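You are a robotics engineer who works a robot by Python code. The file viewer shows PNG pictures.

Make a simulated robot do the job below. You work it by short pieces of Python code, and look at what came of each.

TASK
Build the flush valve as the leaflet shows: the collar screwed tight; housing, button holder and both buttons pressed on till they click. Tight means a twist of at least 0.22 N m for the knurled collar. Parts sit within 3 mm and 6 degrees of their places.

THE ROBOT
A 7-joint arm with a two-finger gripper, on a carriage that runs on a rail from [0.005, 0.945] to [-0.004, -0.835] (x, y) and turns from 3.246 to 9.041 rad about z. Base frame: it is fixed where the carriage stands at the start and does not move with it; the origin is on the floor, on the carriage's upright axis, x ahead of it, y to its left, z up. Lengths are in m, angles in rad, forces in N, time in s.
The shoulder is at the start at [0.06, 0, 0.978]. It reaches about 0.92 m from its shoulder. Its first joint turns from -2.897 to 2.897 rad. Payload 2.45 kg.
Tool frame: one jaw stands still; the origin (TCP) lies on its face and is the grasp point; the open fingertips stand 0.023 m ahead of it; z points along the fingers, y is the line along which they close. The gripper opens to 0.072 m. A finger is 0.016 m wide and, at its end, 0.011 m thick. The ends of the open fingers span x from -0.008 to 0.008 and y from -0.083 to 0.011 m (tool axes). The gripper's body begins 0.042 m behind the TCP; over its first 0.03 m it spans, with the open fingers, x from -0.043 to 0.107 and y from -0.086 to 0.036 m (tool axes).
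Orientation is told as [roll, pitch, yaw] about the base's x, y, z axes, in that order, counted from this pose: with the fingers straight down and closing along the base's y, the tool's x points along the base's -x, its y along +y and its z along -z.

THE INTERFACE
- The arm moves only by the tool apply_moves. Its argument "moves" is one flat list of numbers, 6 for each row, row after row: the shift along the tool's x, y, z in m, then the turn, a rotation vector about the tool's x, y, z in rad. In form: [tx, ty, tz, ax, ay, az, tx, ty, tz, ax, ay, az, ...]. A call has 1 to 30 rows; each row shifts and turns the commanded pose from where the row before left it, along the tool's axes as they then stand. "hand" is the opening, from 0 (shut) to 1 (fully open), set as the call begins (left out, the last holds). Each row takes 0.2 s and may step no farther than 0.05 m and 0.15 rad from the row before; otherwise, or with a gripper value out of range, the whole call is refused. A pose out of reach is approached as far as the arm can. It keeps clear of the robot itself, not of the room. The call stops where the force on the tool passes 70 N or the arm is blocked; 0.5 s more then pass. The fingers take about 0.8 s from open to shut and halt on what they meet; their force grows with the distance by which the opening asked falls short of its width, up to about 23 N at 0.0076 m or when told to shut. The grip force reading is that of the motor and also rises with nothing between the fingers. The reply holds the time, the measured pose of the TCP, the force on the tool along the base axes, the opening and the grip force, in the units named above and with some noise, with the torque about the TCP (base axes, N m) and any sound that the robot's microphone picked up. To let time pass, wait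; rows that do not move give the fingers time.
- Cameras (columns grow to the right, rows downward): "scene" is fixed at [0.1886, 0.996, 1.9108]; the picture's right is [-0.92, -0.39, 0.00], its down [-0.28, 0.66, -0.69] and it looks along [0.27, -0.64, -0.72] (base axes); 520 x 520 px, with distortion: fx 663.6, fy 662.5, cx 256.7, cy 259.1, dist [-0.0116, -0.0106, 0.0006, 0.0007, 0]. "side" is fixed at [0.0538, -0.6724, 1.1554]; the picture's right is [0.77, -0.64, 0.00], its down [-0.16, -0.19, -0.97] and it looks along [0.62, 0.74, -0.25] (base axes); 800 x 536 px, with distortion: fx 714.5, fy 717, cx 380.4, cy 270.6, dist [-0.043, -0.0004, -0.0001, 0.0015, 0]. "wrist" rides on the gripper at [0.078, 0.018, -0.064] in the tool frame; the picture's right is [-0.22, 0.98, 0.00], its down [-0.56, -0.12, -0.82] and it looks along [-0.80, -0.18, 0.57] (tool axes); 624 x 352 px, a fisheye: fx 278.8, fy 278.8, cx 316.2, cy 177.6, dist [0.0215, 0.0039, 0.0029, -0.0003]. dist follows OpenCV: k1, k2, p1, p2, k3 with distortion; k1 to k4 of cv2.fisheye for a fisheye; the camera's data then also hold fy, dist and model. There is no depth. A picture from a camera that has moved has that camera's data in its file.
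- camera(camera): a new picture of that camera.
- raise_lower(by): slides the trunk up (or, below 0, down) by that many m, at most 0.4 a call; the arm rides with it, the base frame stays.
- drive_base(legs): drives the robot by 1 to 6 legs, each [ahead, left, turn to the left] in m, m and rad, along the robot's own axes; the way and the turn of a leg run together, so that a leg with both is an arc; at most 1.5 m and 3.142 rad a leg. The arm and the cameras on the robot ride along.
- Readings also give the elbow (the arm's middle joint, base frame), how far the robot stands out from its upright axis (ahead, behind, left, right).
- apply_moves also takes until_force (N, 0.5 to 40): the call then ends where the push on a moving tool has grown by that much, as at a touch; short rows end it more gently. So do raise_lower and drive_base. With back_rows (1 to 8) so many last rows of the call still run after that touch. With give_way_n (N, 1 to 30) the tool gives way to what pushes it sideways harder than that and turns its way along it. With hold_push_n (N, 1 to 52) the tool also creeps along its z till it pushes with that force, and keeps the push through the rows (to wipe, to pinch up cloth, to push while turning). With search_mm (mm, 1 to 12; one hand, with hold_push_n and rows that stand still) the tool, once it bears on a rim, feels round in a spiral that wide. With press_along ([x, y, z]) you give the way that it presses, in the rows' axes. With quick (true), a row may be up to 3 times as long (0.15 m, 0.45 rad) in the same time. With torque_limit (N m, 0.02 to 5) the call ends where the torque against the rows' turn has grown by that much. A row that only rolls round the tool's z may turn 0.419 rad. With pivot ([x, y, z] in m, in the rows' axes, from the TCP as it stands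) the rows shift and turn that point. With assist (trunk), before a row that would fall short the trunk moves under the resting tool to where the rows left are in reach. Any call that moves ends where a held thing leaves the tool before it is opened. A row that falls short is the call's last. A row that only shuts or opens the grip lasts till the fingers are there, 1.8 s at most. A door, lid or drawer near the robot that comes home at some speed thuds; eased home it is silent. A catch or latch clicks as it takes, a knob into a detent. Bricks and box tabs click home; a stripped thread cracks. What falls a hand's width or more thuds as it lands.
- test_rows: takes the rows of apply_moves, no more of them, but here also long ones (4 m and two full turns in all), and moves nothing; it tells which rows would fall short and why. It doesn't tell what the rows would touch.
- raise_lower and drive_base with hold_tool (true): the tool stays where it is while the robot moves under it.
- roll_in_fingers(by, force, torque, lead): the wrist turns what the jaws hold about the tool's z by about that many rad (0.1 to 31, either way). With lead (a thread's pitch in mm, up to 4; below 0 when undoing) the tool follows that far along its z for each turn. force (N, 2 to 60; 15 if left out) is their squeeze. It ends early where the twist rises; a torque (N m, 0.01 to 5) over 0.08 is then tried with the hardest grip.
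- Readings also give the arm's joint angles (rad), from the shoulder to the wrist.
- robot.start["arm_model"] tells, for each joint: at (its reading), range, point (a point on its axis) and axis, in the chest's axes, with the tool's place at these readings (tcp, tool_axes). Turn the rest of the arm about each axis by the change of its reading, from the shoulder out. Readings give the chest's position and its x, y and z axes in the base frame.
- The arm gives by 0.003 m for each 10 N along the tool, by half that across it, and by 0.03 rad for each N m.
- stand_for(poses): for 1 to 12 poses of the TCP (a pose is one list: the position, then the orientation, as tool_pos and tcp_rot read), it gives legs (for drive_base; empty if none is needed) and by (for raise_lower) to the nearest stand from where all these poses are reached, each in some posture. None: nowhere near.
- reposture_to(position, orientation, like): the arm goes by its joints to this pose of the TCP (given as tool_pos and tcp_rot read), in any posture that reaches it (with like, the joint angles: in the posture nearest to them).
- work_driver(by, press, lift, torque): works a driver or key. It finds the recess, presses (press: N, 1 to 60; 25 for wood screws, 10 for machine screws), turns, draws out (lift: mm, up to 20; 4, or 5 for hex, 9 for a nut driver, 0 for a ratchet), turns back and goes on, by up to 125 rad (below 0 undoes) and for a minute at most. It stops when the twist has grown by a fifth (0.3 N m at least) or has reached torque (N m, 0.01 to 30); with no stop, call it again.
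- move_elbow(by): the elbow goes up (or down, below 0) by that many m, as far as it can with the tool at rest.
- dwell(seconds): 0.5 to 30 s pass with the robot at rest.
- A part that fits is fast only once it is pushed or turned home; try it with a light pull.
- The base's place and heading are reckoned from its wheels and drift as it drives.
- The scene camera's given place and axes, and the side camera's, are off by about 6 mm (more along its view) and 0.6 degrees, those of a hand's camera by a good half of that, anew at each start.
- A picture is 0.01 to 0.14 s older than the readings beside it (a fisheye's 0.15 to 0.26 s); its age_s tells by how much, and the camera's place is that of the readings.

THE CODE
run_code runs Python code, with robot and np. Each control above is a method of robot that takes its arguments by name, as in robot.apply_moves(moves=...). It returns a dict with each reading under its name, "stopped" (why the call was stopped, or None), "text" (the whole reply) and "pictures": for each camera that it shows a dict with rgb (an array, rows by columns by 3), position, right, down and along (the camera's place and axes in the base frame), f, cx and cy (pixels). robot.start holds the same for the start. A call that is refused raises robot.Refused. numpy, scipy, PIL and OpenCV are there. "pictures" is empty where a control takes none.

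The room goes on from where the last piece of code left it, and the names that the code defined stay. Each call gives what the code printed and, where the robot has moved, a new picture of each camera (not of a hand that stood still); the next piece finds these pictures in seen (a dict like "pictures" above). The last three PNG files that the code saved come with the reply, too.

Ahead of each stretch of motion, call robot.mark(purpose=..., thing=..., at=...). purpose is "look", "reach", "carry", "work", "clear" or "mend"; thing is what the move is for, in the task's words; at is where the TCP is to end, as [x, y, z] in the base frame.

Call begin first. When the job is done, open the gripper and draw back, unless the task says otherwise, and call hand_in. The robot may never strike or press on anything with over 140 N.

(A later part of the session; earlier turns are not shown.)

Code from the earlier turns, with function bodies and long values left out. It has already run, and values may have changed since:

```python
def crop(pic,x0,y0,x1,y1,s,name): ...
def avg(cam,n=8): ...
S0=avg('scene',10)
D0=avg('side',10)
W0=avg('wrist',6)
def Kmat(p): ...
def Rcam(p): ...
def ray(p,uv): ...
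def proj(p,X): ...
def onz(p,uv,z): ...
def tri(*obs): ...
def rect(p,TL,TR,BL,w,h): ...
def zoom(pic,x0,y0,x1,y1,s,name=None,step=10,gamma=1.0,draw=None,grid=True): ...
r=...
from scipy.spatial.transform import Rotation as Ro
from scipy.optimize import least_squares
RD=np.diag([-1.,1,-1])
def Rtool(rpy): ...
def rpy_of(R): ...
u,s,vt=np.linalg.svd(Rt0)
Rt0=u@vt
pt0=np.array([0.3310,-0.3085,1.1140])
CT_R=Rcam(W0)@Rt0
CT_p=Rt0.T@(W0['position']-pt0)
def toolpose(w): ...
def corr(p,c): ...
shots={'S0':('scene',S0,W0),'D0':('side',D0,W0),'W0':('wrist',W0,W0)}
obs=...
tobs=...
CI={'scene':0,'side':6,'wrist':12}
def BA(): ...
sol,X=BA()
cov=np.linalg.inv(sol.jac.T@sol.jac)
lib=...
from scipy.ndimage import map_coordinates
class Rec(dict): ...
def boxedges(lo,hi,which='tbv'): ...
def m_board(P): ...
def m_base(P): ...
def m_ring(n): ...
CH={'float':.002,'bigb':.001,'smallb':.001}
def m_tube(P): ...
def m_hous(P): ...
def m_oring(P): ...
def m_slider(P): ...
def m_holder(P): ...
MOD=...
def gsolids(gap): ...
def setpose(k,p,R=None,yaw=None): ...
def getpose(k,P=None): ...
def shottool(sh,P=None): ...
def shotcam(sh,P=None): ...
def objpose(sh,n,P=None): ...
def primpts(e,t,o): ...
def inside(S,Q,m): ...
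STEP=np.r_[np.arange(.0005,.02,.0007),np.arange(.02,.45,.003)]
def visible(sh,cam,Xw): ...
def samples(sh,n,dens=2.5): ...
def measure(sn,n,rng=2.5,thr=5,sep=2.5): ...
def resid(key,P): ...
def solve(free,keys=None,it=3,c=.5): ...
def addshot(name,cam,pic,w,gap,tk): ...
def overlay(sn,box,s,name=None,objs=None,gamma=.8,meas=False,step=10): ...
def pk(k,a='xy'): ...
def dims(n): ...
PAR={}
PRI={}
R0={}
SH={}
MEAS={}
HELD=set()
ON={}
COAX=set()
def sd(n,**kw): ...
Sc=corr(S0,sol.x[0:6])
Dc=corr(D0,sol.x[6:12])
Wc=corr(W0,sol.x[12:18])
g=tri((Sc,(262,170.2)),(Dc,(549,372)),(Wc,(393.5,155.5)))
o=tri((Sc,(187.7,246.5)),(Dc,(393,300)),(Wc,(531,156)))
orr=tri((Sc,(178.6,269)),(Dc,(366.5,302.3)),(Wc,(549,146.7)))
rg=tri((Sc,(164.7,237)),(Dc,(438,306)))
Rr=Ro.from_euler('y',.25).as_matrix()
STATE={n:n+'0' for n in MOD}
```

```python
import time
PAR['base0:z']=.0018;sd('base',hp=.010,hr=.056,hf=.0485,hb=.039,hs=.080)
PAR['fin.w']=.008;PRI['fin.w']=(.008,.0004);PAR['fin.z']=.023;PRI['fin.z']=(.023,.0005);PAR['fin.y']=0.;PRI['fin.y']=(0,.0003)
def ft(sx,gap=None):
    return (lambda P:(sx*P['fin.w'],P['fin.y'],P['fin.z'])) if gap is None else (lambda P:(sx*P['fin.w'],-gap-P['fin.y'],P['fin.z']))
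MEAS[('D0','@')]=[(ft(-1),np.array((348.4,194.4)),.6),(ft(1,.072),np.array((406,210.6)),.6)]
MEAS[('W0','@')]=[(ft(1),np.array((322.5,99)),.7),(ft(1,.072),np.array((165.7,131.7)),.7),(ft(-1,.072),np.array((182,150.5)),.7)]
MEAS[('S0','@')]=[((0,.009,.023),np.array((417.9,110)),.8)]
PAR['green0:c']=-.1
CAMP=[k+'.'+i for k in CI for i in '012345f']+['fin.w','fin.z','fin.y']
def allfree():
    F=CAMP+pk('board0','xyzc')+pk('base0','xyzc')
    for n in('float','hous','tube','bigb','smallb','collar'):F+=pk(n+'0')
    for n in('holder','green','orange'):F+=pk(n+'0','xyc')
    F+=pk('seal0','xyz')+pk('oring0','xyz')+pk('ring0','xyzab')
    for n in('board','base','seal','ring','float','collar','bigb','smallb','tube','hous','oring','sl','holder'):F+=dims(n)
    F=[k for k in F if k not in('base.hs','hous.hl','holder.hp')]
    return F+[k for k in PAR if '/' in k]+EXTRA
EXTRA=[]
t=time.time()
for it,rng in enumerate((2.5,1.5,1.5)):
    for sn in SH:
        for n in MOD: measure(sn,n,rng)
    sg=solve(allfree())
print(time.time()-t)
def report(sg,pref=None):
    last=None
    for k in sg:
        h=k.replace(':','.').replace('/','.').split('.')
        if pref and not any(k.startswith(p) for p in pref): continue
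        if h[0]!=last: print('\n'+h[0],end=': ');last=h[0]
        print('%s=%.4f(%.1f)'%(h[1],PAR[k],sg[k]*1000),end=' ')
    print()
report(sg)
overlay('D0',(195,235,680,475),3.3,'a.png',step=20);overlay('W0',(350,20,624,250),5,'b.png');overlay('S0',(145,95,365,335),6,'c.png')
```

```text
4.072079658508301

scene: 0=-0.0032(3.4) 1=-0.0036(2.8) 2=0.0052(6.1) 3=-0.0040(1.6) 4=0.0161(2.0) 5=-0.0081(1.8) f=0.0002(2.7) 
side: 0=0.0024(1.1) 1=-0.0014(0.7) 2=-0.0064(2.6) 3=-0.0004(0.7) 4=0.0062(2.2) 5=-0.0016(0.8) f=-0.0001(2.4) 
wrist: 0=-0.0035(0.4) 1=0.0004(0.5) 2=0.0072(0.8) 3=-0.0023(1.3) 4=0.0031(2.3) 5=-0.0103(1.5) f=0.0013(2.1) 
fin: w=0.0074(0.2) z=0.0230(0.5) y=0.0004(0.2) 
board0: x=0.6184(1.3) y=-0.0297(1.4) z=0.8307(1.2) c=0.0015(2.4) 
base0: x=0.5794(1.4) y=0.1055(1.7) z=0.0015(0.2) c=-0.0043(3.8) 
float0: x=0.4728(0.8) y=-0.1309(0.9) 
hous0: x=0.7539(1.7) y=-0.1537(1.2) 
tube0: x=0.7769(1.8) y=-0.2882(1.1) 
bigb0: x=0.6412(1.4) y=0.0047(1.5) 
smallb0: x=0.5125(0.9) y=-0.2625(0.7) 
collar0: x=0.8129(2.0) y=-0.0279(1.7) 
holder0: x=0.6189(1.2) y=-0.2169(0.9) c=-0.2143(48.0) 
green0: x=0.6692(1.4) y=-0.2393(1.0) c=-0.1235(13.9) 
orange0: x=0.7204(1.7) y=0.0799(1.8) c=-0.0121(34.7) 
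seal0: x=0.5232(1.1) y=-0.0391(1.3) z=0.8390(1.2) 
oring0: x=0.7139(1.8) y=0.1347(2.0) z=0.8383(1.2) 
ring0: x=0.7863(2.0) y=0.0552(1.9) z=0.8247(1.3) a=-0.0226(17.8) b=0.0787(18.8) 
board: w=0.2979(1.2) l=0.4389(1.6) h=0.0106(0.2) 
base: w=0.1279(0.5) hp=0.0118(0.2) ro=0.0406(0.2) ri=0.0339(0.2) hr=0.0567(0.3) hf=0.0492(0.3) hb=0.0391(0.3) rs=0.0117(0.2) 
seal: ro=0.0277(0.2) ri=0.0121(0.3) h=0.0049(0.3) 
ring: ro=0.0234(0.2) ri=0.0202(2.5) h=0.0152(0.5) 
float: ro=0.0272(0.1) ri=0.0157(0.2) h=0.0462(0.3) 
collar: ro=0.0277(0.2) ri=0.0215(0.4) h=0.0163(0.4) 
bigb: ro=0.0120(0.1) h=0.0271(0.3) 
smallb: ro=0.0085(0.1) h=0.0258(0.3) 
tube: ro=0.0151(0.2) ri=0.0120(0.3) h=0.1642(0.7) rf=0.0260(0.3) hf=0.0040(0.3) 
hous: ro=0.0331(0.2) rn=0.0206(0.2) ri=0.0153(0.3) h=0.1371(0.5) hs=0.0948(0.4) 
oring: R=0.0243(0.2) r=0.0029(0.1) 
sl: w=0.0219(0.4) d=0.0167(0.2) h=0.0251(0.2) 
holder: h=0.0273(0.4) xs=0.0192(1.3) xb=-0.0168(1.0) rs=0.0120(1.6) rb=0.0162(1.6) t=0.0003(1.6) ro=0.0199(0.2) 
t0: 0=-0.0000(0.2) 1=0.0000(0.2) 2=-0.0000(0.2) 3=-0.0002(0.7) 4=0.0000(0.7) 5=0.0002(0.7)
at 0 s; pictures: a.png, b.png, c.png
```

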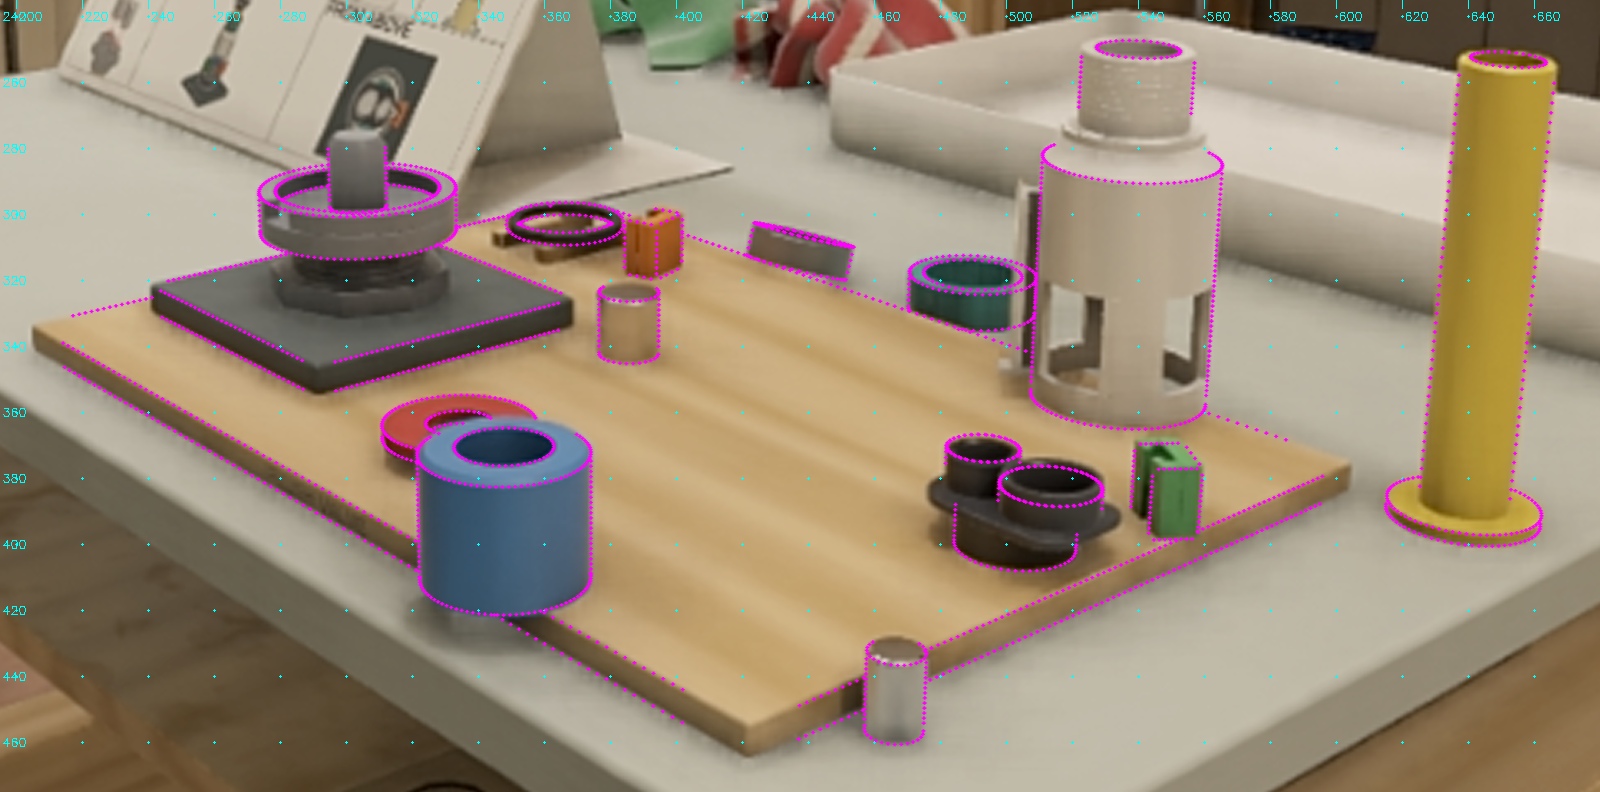

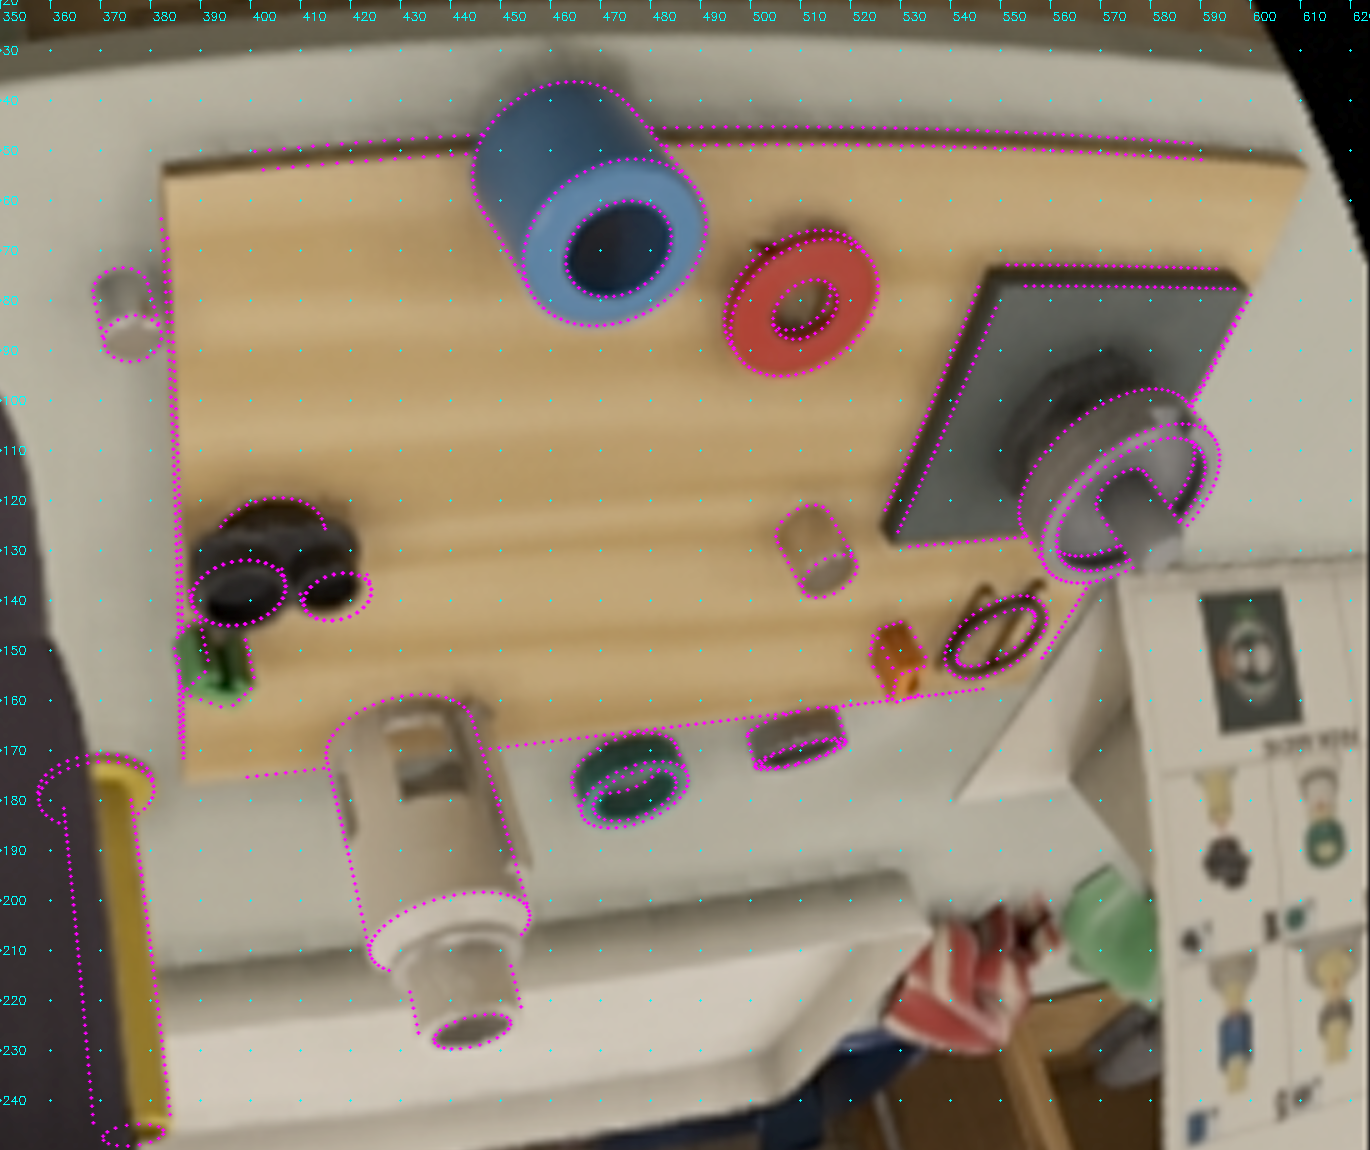

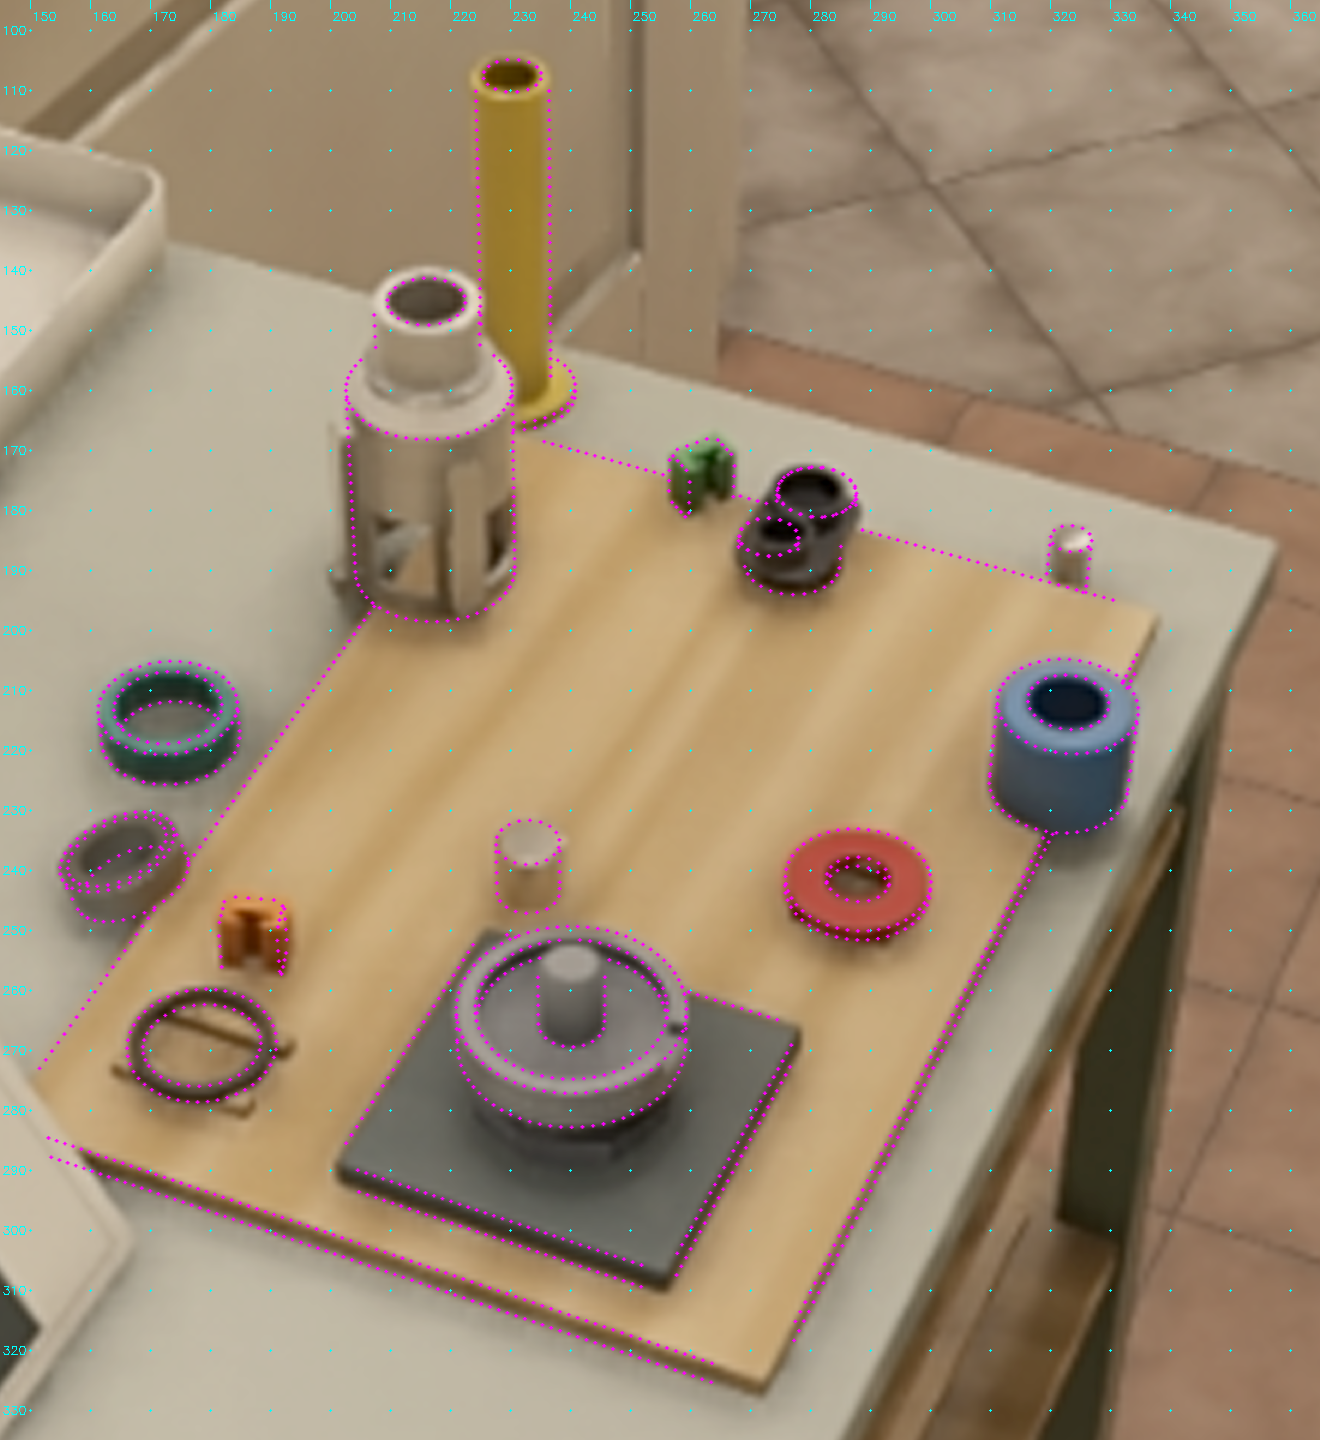

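```python
lib2=r'''
from scipy.spatial.transform import Slerp
def visible(sh,cam,Xw):
    d=cam['position']-Xw;L=np.linalg.norm(d,axis=1);d/=L[:,None]
    Q=Xw[:,None]+d[:,None]*np.minimum(STEP[None],L[:,None]-.012)[...,None];occ=np.zeros(len(Xw),bool)
    for n in sh['objs']:
        p,R=objpose(sh,n)
        if n not in('board','base'):
            if np.linalg.norm(np.cross(p-Xw,d),axis=1).min()>(.2 if n in('tube','hous') else .07): continue
        occ|=inside(MOD[n](PAR)[1],(Q-p)@R,.00015).any(1)
    p,R=shottool(sh);G=gsolids(sh['gap'])
    t0=((p-R[:,2]*.05-Xw)*d).sum(1)
    Q=Xw[:,None]+d[:,None]*np.clip(t0[:,None]+np.arange(-.15,.15,.002)[None],0,L[:,None]-.012)[...,None]
    occ|=inside(G[:4] if sh['cam']=='wrist' else G,(Q-p)@R,0).any(1)
    return ~occ
def RT(psi,th=0):
    a,t=np.radians(psi),np.radians(th)
    z=np.array([np.sin(t)*np.cos(a),np.sin(t)*np.sin(a),-np.cos(t)]);x=np.array([np.cos(t)*np.cos(a),np.cos(t)*np.sin(a),np.sin(t)])
    return np.c_[x,np.cross(z,x),z]
def GP(c,R,r,zg): return (np.array(c,float)-R@np.array([0,-r,zg]),R)
def up(T,dz,dx=0,dy=0): return (T[0]+np.array([dx,dy,dz]),T[1])
def rel(T,v): return (T[0]+T[1]@np.array(v,float),T[1])
def rows_of(T0,Ts):
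    out=[];p,R=T0
    for q,S in Ts:
        out+=list(R.T@(q-p))+list(Ro.from_matrix(R.T@S).as_rotvec());p,R=q,S
    return [float(v) for v in out]
def path(T0,W,v=.04,w=.14,rnd=.04,ease=True):
    W=[T0]+list(W);P=np.array([t[0] for t in W]);Rs=Ro.from_matrix([t[1] for t in W])
    seg=np.maximum(np.maximum(np.linalg.norm(np.diff(P,axis=0),axis=1)/v,(Rs[:-1].inv()*Rs[1:]).magnitude()/w),1e-6)
    s=np.r_[0,np.cumsum(seg)];sl=Slerp(s,Rs);lin=lambda u:np.array([np.interp(u,s,P[:,i]) for i in range(3)])
    def pos(u):
        for i in range(1,len(s)-1):
            h=min(rnd/v,seg[i-1]*.45,seg[i]*.45)
            if abs(u-s[i])<h:
                t=(u-s[i]+h)/(2*h);return (1-t)**2*lin(s[i]-h)+2*t*(1-t)*P[i]+t*t*lin(s[i]+h)
        return lin(u)
    for n in range(1,400):
        k=np.ones(n)
        if ease:
            i=np.arange(n);k=np.minimum(1,np.minimum((i+1)*.4,(n-i)*.3))
        if k.sum()>=s[-1]:break
    u=np.minimum(np.cumsum(k)/k.sum()*s[-1],s[-1])
    return [(pos(a),sl(a).as_matrix()) for a in u]
def now():
    return toolpose(robot.camera(camera='wrist')['pictures']['wrist'])
def brief(r):
    print('|',' ; '.join(l for l in r['text'].split('\n') if not l.startswith(('elbow','trunk','robot x','stands out','chest'))))
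def perr(T,U): return np.round((U[0]-T[0])*1000,2),np.round(Ro.from_matrix(U[1]@T[1].T).as_rotvec()*1000,1)
def run(Ts,still=0,**kw):
    global CMD,LAST
    Ts=list(Ts)+[Ts[-1]]*still
    nb=int(np.ceil(len(Ts)/30));m=int(np.ceil(len(Ts)/nb))
    for i in range(0,len(Ts),m):
        ch=Ts[i:i+m];r=robot.apply_moves(moves=rows_of(CMD,ch),**kw);LAST=r;brief(r);CMD=ch[-1]
        if r['stopped']: break
    T=now();LOG.append((r,T));print('  err mm/mrad',*perr(CMD,T),'stopped:',r['stopped'])
    if r['stopped']: CMD=T
    return r
def go(W,v=.04,w=.14,rnd=.04,ease=True,**kw): return run(path(CMD,W,v,w,rnd,ease),**kw)
def mark(p,t,T): robot.mark(purpose=p,thing=t,at=[float(x) for x in T[0]])
AM=robot.start['arm_model']
def fk(q,full=False):
    R=np.eye(3);t=np.zeros(3);J=[]
    for i in range(7):
        a=np.array(AM['axis'][i]);a=a/np.linalg.norm(a);c=np.array(AM['point'][i]);J.append(R@c+t)
        M=Ro.from_rotvec(a*(q[i]-AM['at'][i])).as_matrix();t=t+R@(c-M@c);R=R@M
    o=np.array([0,0,.9776]);T=(R@np.array(AM['tcp'])+t+o,R@Rt0)
    return (T,np.array(J)+o) if full else T
def ik(T,q0):
    rg=np.array(AM['range'])
    def f(q):
        p,R=fk(q);return np.r_[(p-T[0])*10,Ro.from_matrix(R@T[1].T).as_rotvec()*2,(q-q0)*.01]
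    s=least_squares(f,np.clip(q0,rg[:,0]+1e-4,rg[:,1]-1e-4),bounds=(rg[:,0],rg[:,1]));return s.x,np.linalg.norm(s.fun[:6])
def test(W,T0=None):
    print(robot.test_rows(moves=rows_of(T0 or CMD,W))['text'])
NS=[0]
def shoot(cams='WDS',n=4):
    NS[0]+=1;i=NS[0];w=avg('wrist',n+2);gap=LAST['finger_gap'];out=[]
    for c in cams:
        cam={'W':'wrist','D':'side','S':'scene'}[c];addshot(c+str(i),cam,w if c=='W' else avg(cam,3),w,gap,'t%d'%i);out.append(c+str(i))
    print(out);return out
'''
open('lib2.py','w').write(lib2);exec(lib2)
LOG=[];CMD=now();LAST=robot.start
sd('holder',h=.029,hp=.018,xs=.016,xb=-.013,rs=.009,rb=.0125,t=.003,ro=.0195);PAR['holder0:c']=0;PAR['holder0:y']=-.218
for k in('h','xs','xb','rs','rb','t'): PRI['holder.'+k]=(PAR['holder.'+k],.0003)
PAR['ring.ri']=.0157;PRI['ring.ri']=(.0157,.0002)
A=np.array([.5794,.1055,0])
Z=lambda z:np.array([0,0,z])
Rr=Ro.from_euler('y',.3).as_matrix()
seq=[('seal',GP((.523,-.039,.84),RT(180),.0275,.021)),('sealp',GP(A+Z(.893),RT(180),.0275,.021)),
('tube',GP((.777,-.288,.96),RT(150),.015,0)),('tubep',GP(A+Z(1.06),RT(150),.015,0)),
('ring',GP((.789,.055,.832),Rr@RT(90,45),.022,.015)),('ringp',GP(A+Z(1.07),RT(90,45),.022,.015)),('ringp',GP(A+Z(.91),RT(90,45),.022,.015)),
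('float',GP((.473,-.131,.86),RT(90,45),.027,.012)),('floatp',GP(A+Z(1.1),RT(90,45),.027,.015)),
('hous',GP((.754,-.154,.955),RT(90),.021,.01)),('mid',GP(A+Z(1.2),RT(160),.021,.01)),('housp',GP(A+Z(1.2),RT(225),.021,.01)),('housp',GP(A+Z(1.0),RT(225),.021,.01)),
('green',GP((.669,-.239,.845),RT(143,45),.011,.015)),('greenp',GP(A+(-.042,0,.98),RT(0,45),.011,.015)),('greenp',GP(A+(-.042,0,.91),RT(0,45),.011,.015)),
('orange',GP((.72,.08,.845),RT(108,45),.011,.015)),('orangep',GP(A+(0,-.042,.91),RT(90,45),.011,.015))]
q=np.array(robot.start['joint angles']);T=CMD
for n,U in seq:
    for V in path(T,[U],.1,.3,ease=False): q,e=ik(V,q)
    T=U;print(n,np.round(q,2),round(e,3),fk(q,True)[1][3])
test([u for n,u in seq[:13]])
test([u for n,u in seq[12:]])
```

```text
seal [ 0.21  0.6   0.24  1.99 -0.42  0.68  0.03] 0.0 [ 0.3154 -0.0445  1.2922]
sealp [-0.07  0.64  0.26  1.67 -0.47  1.    0.16] 0.0 [0.3311 0.0299 1.2806]
tube [ 0.37  1.26  0.1   0.21 -0.68  1.84 -0.41] 0.432 [ 0.4325 -0.1414  1.0639]
tubep [-0.11  0.49  0.17  1.44 -0.5   1.44  0.4 ] 0.0 [0.2819 0.0311 1.3182]
ring [ 0.14  1.5   0.27  0.21 -0.12  1.94  1.  ] 0.461 [ 0.4651 -0.045   0.9697]
ringp [0.27 0.53 0.31 1.5  0.26 1.45 0.89] 0.0 [ 0.2913 -0.0511  1.3094]
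ringp [0.27 0.73 0.32 1.68 0.45 1.09 0.74] 0.0 [ 0.3507 -0.0695  1.2549]
float [0.73 0.77 0.26 1.81 0.21 1.27 0.31] 0.0 [ 0.2976 -0.198   1.2432]
floatp [0.28 0.52 0.34 1.42 0.2  1.52 0.94] 0.0 [ 0.2886 -0.0522  1.3111]
hous [ 0.21  1.25 -0.07  0.21 -0.6   2.01  0.68] 0.124 [ 0.4481 -0.0836  1.0703]
mid [-0.12  0.49  0.21  0.98 -0.8   2.07 -0.05] 0.0 [0.2816 0.0355 1.318 ]
housp [ 0.01  0.43  0.41  1.1  -0.84  2.01 -1.09] 0.0 [0.2621 0.0136 1.3314]
housp [ 0.06  0.5   0.43  1.62 -0.58  1.25 -0.7 ] 0.0 [0.2872 0.0018 1.3161]
green [ 0.44  1.43  0.24  0.27 -1.3   2.86 -0.96] 0.476 [ 0.432  -0.1653  0.9988]
greenp [-0.94  0.32 -0.79  2.29  2.86  0.18  0.47] 0.0 [0.1724 0.1084 1.3541]
greenp [-0.85  0.5  -0.71  2.36  2.81  0.44  0.46] 0.0 [0.2243 0.1488 1.3197]
orange [ 0.    1.27 -0.22  0.67  0.26  1.99  0.34] 0.0 [ 0.4588 -0.0097  1.0616]
orangep [-0.11  0.73 -0.38  1.71  0.66  1.51  0.28] 0.0 [0.3568 0.0192 1.2564]
would fall short: row 3, 4, 5, 6, 10 (row 3: the arm is stretched; short by 0.083 m and 0.087 rad; another posture of the arm reaches the last pose; with assist the robot looks for a place from which the rows are in reach)
would fall short: row 2, 3 (row 2: joint 6 at its end (1 is at the shoulder); short by 0.084 m and 0.332 rad; another posture of the arm reaches the last pose; with assist the robot looks for a place from which the rows are in reach)
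at 0 s; pictures: scene, wrist, side
```

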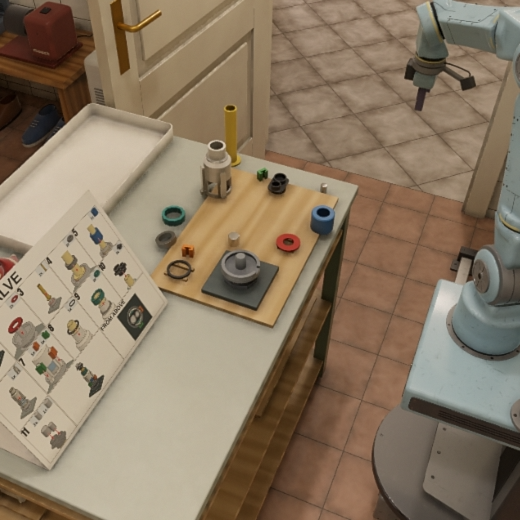

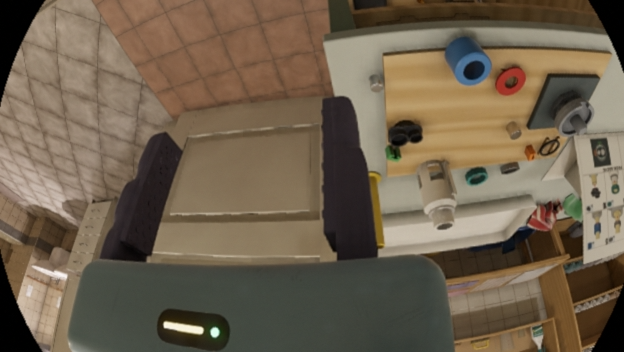

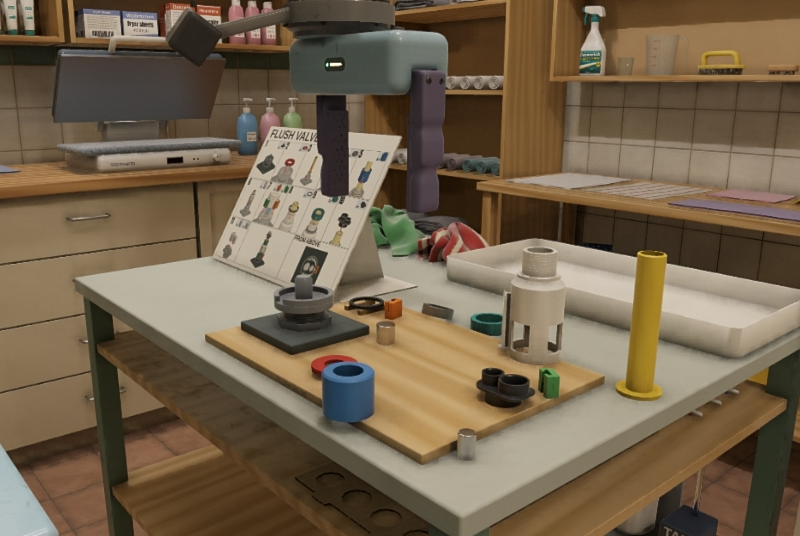

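```python
def chain(seq,q=None,T=None,dz=0):
    q=np.array(LAST['joint angles']) if q is None else q;T=T or CMD
    for n,U in seq:
        m=9
        for V in path(T,[U],.05,.15,ease=False): q,e=ik(up(V,-dz),q);m=min(m,abs(q[5]))
        T=U;print(n,np.round(q,2),round(e,3),'minq6 %.2f'%m)
seq=[('seal',GP((.523,-.039,.84),RT(180),.0275,.021)),('sealp',GP(A+Z(.893),RT(130),.0275,.021)),('up',GP(A+Z(1.0),RT(130),.0275,.021)),
('tube',GP((.777,-.288,1.05),RT(25,35),.015,0)),('tube',GP((.777,-.288,.96),RT(25,35),.015,0)),('tubep',GP(A+Z(1.06),RT(60,35),.015,0)),
('ring',GP((.789,.055,.932),Rr@RT(0,42),.022,.015)),('ring',GP((.789,.055,.832),Rr@RT(0,42),.022,.015)),('ringp',GP(A+Z(1.07),RT(60,42),.022,.015)),('ringp',GP(A+Z(.91),RT(60,42),.022,.015)),
('float',GP((.473,-.131,.86),RT(60,42),.027,.012)),('floatp',GP(A+Z(1.1),RT(60,42),.027,.015)),
('hous',GP((.754,-.154,.955),RT(0),.021,.01)),('housp',GP(A+Z(1.2),RT(135),.021,.01)),('housp',GP(A+Z(1.0),RT(135),.021,.01)),('mid',GP(A+Z(1.1),RT(220),.021,.01)),
('green',GP((.669,-.239,.845),RT(323,-15),.011,.015)),('greenp',GP(A+(-.042,0,.98),RT(180,-15),.011,.015)),
('orange',GP((.72,.08,.845),RT(288,-15),.011,.015)),('orangep',GP(A+(0,-.042,.91),RT(270,-15),.011,.015)),('collar',GP((.813,-.028,.83),RT(270),.028,.015))]
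chain(seq,dz=.08)
test([u for n,u in seq[:12]])
test([GP((.6,-.028,.93),RT(230),.028,.015),seq[-1][1]])
```

```text
seal [ 0.11  0.75  0.11  2.   -0.32  0.46  0.04] 0.0 minq6 0.46
sealp [-0.3   0.79 -0.11  1.65 -0.09  0.83  0.78] 0.0 minq6 0.51
up [-0.31  0.63 -0.14  1.57 -0.2   1.1   0.72] 0.0 minq6 0.91
tube [ 0.45  1.21 -0.33  0.38  0.41  1.48  1.62] 0.0 minq6 1.10
tube [ 0.43  1.24 -0.27  0.61  0.52  1.24  1.54] 0.0 minq6 1.24
tubep [0.01 0.47 0.03 1.85 0.67 0.78 1.24] 0.0 minq6 0.78
ring [-0.35  1.05 -0.64  1.19  0.62  0.8   2.48] 0.0 minq6 0.62
ring [-0.31  1.19 -0.54  1.19  0.75  0.62  2.45] 0.0 minq6 0.62
ringp [0.27 0.46 0.31 1.87 0.71 0.75 1.19] 0.0 minq6 0.41
ringp [0.43 0.81 0.53 1.97 1.12 0.35 0.75] 0.0 minq6 0.35
float [0.9  0.87 0.39 2.03 0.75 0.65 0.44] 0.0 minq6 0.37
floatp [0.31 0.43 0.35 1.82 0.6  0.81 1.29] 0.0 minq6 0.65
hous [ 0.15  1.21 -0.4   0.59 -0.12  1.66  2.27] 0.0 minq6 0.81
housp [-0.15  0.48  0.12  1.23 -0.58  1.72  0.53] 0.0 minq6 1.47
housp [-0.14  0.63  0.13  1.61 -0.38  1.06  0.8 ] 0.0 minq6 1.06
mid [ 0.1   0.5   0.49  1.58 -0.62  1.33 -0.62] 0.0 minq6 1.08
green [ 0.77  1.42  1.11  0.91 -1.57  1.8  -3.  ] 0.098 minq6 1.18
greenp [ 0.63  1.15  1.54  2.03 -1.93  1.57  0.95] 0.0 minq6 1.35
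orange [ 0.42  1.48  1.32  1.08 -1.57  1.57 -1.77] 0.0 minq6 1.35
orangep [ 0.76  1.36  1.47  1.83 -1.65  1.42 -0.97] 0.0 minq6 1.42
collar [ 0.24  1.52  1.16  0.51 -1.7   1.7  -1.87] 0.0 minq6 1.46
would fall short: row 4, 5 (row 4: the arm is stretched; short by 0.037 m and 0.14 rad; another posture of the arm reaches the last pose; with assist the robot looks for a place from which the rows are in reach)
every row is in reach
at 0 s; pictures: scene, wrist, side
```

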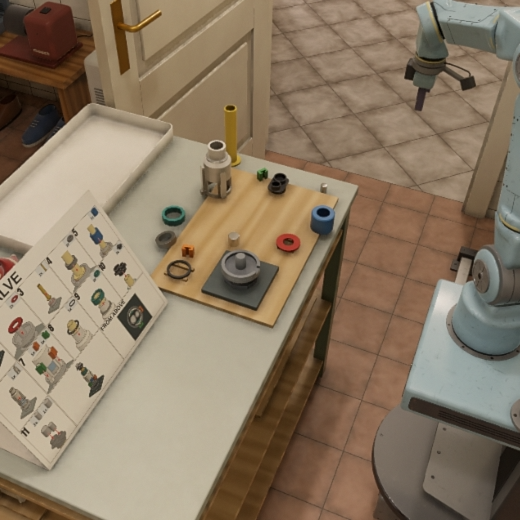

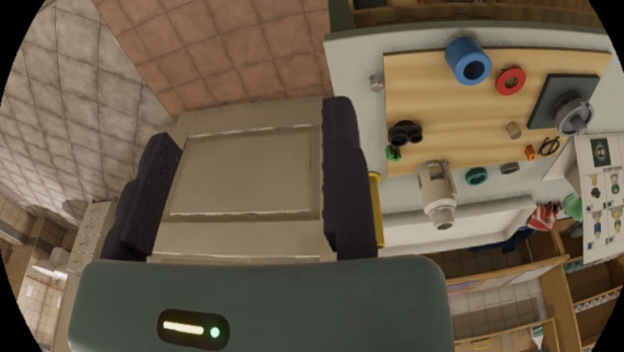

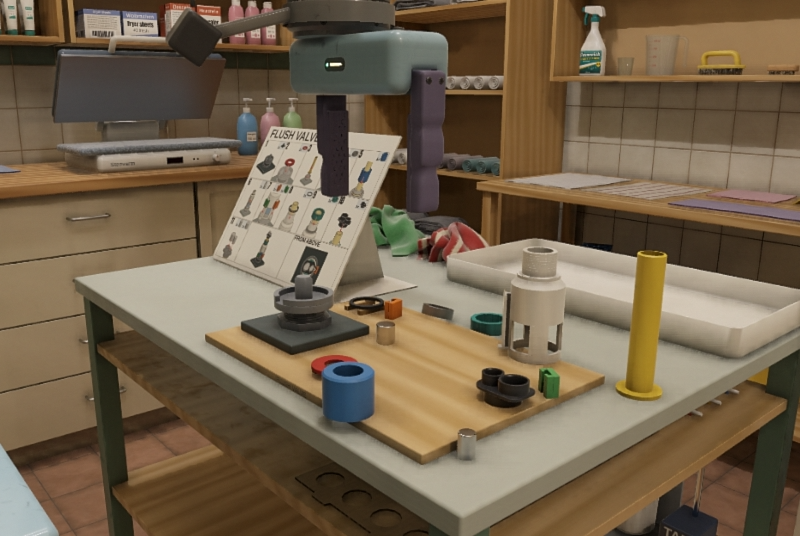

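```python
p,_=getpose('seal0')
T=GP(p+Z(.045),RT(180),.0275+.004,.023)
mark('reach','red seal',up(T,-.046))
r=go([up(T,.06,-.02,-.03),T],rnd=.06)
s=shoot()
overlay(s[0],(0,0,624,352),2.5,'a.png',step=20);overlay(s[1],(200,150,460,430),5,'b.png');
```

```text
| time_s: 3.0 ; tool_pos: [0.5242, -0.0065, 0.9074] ; tcp_rot: [0.001, 0.001, 0.0] ; wrist_force: [0.1, -1.0, -0.2] ; moment: [0.02, -0.02, -0.06] ; finger_gap: 0.0721 ; grasp_force: 0.0 ; joint angles: [0.293, 0.529, 0.37, 1.951, -0.499, 0.829, 0.031] ; joints allow a turn about the tool's z of: [5.411, -3.491]
  err mm/mrad [ 0.1   1.06 -0.03] [-1.3  0.8  0. ] stopped: None
['W1', 'D1', 'S1']
at 3 s; pictures: scene, wrist, side, a.png, b.png
```

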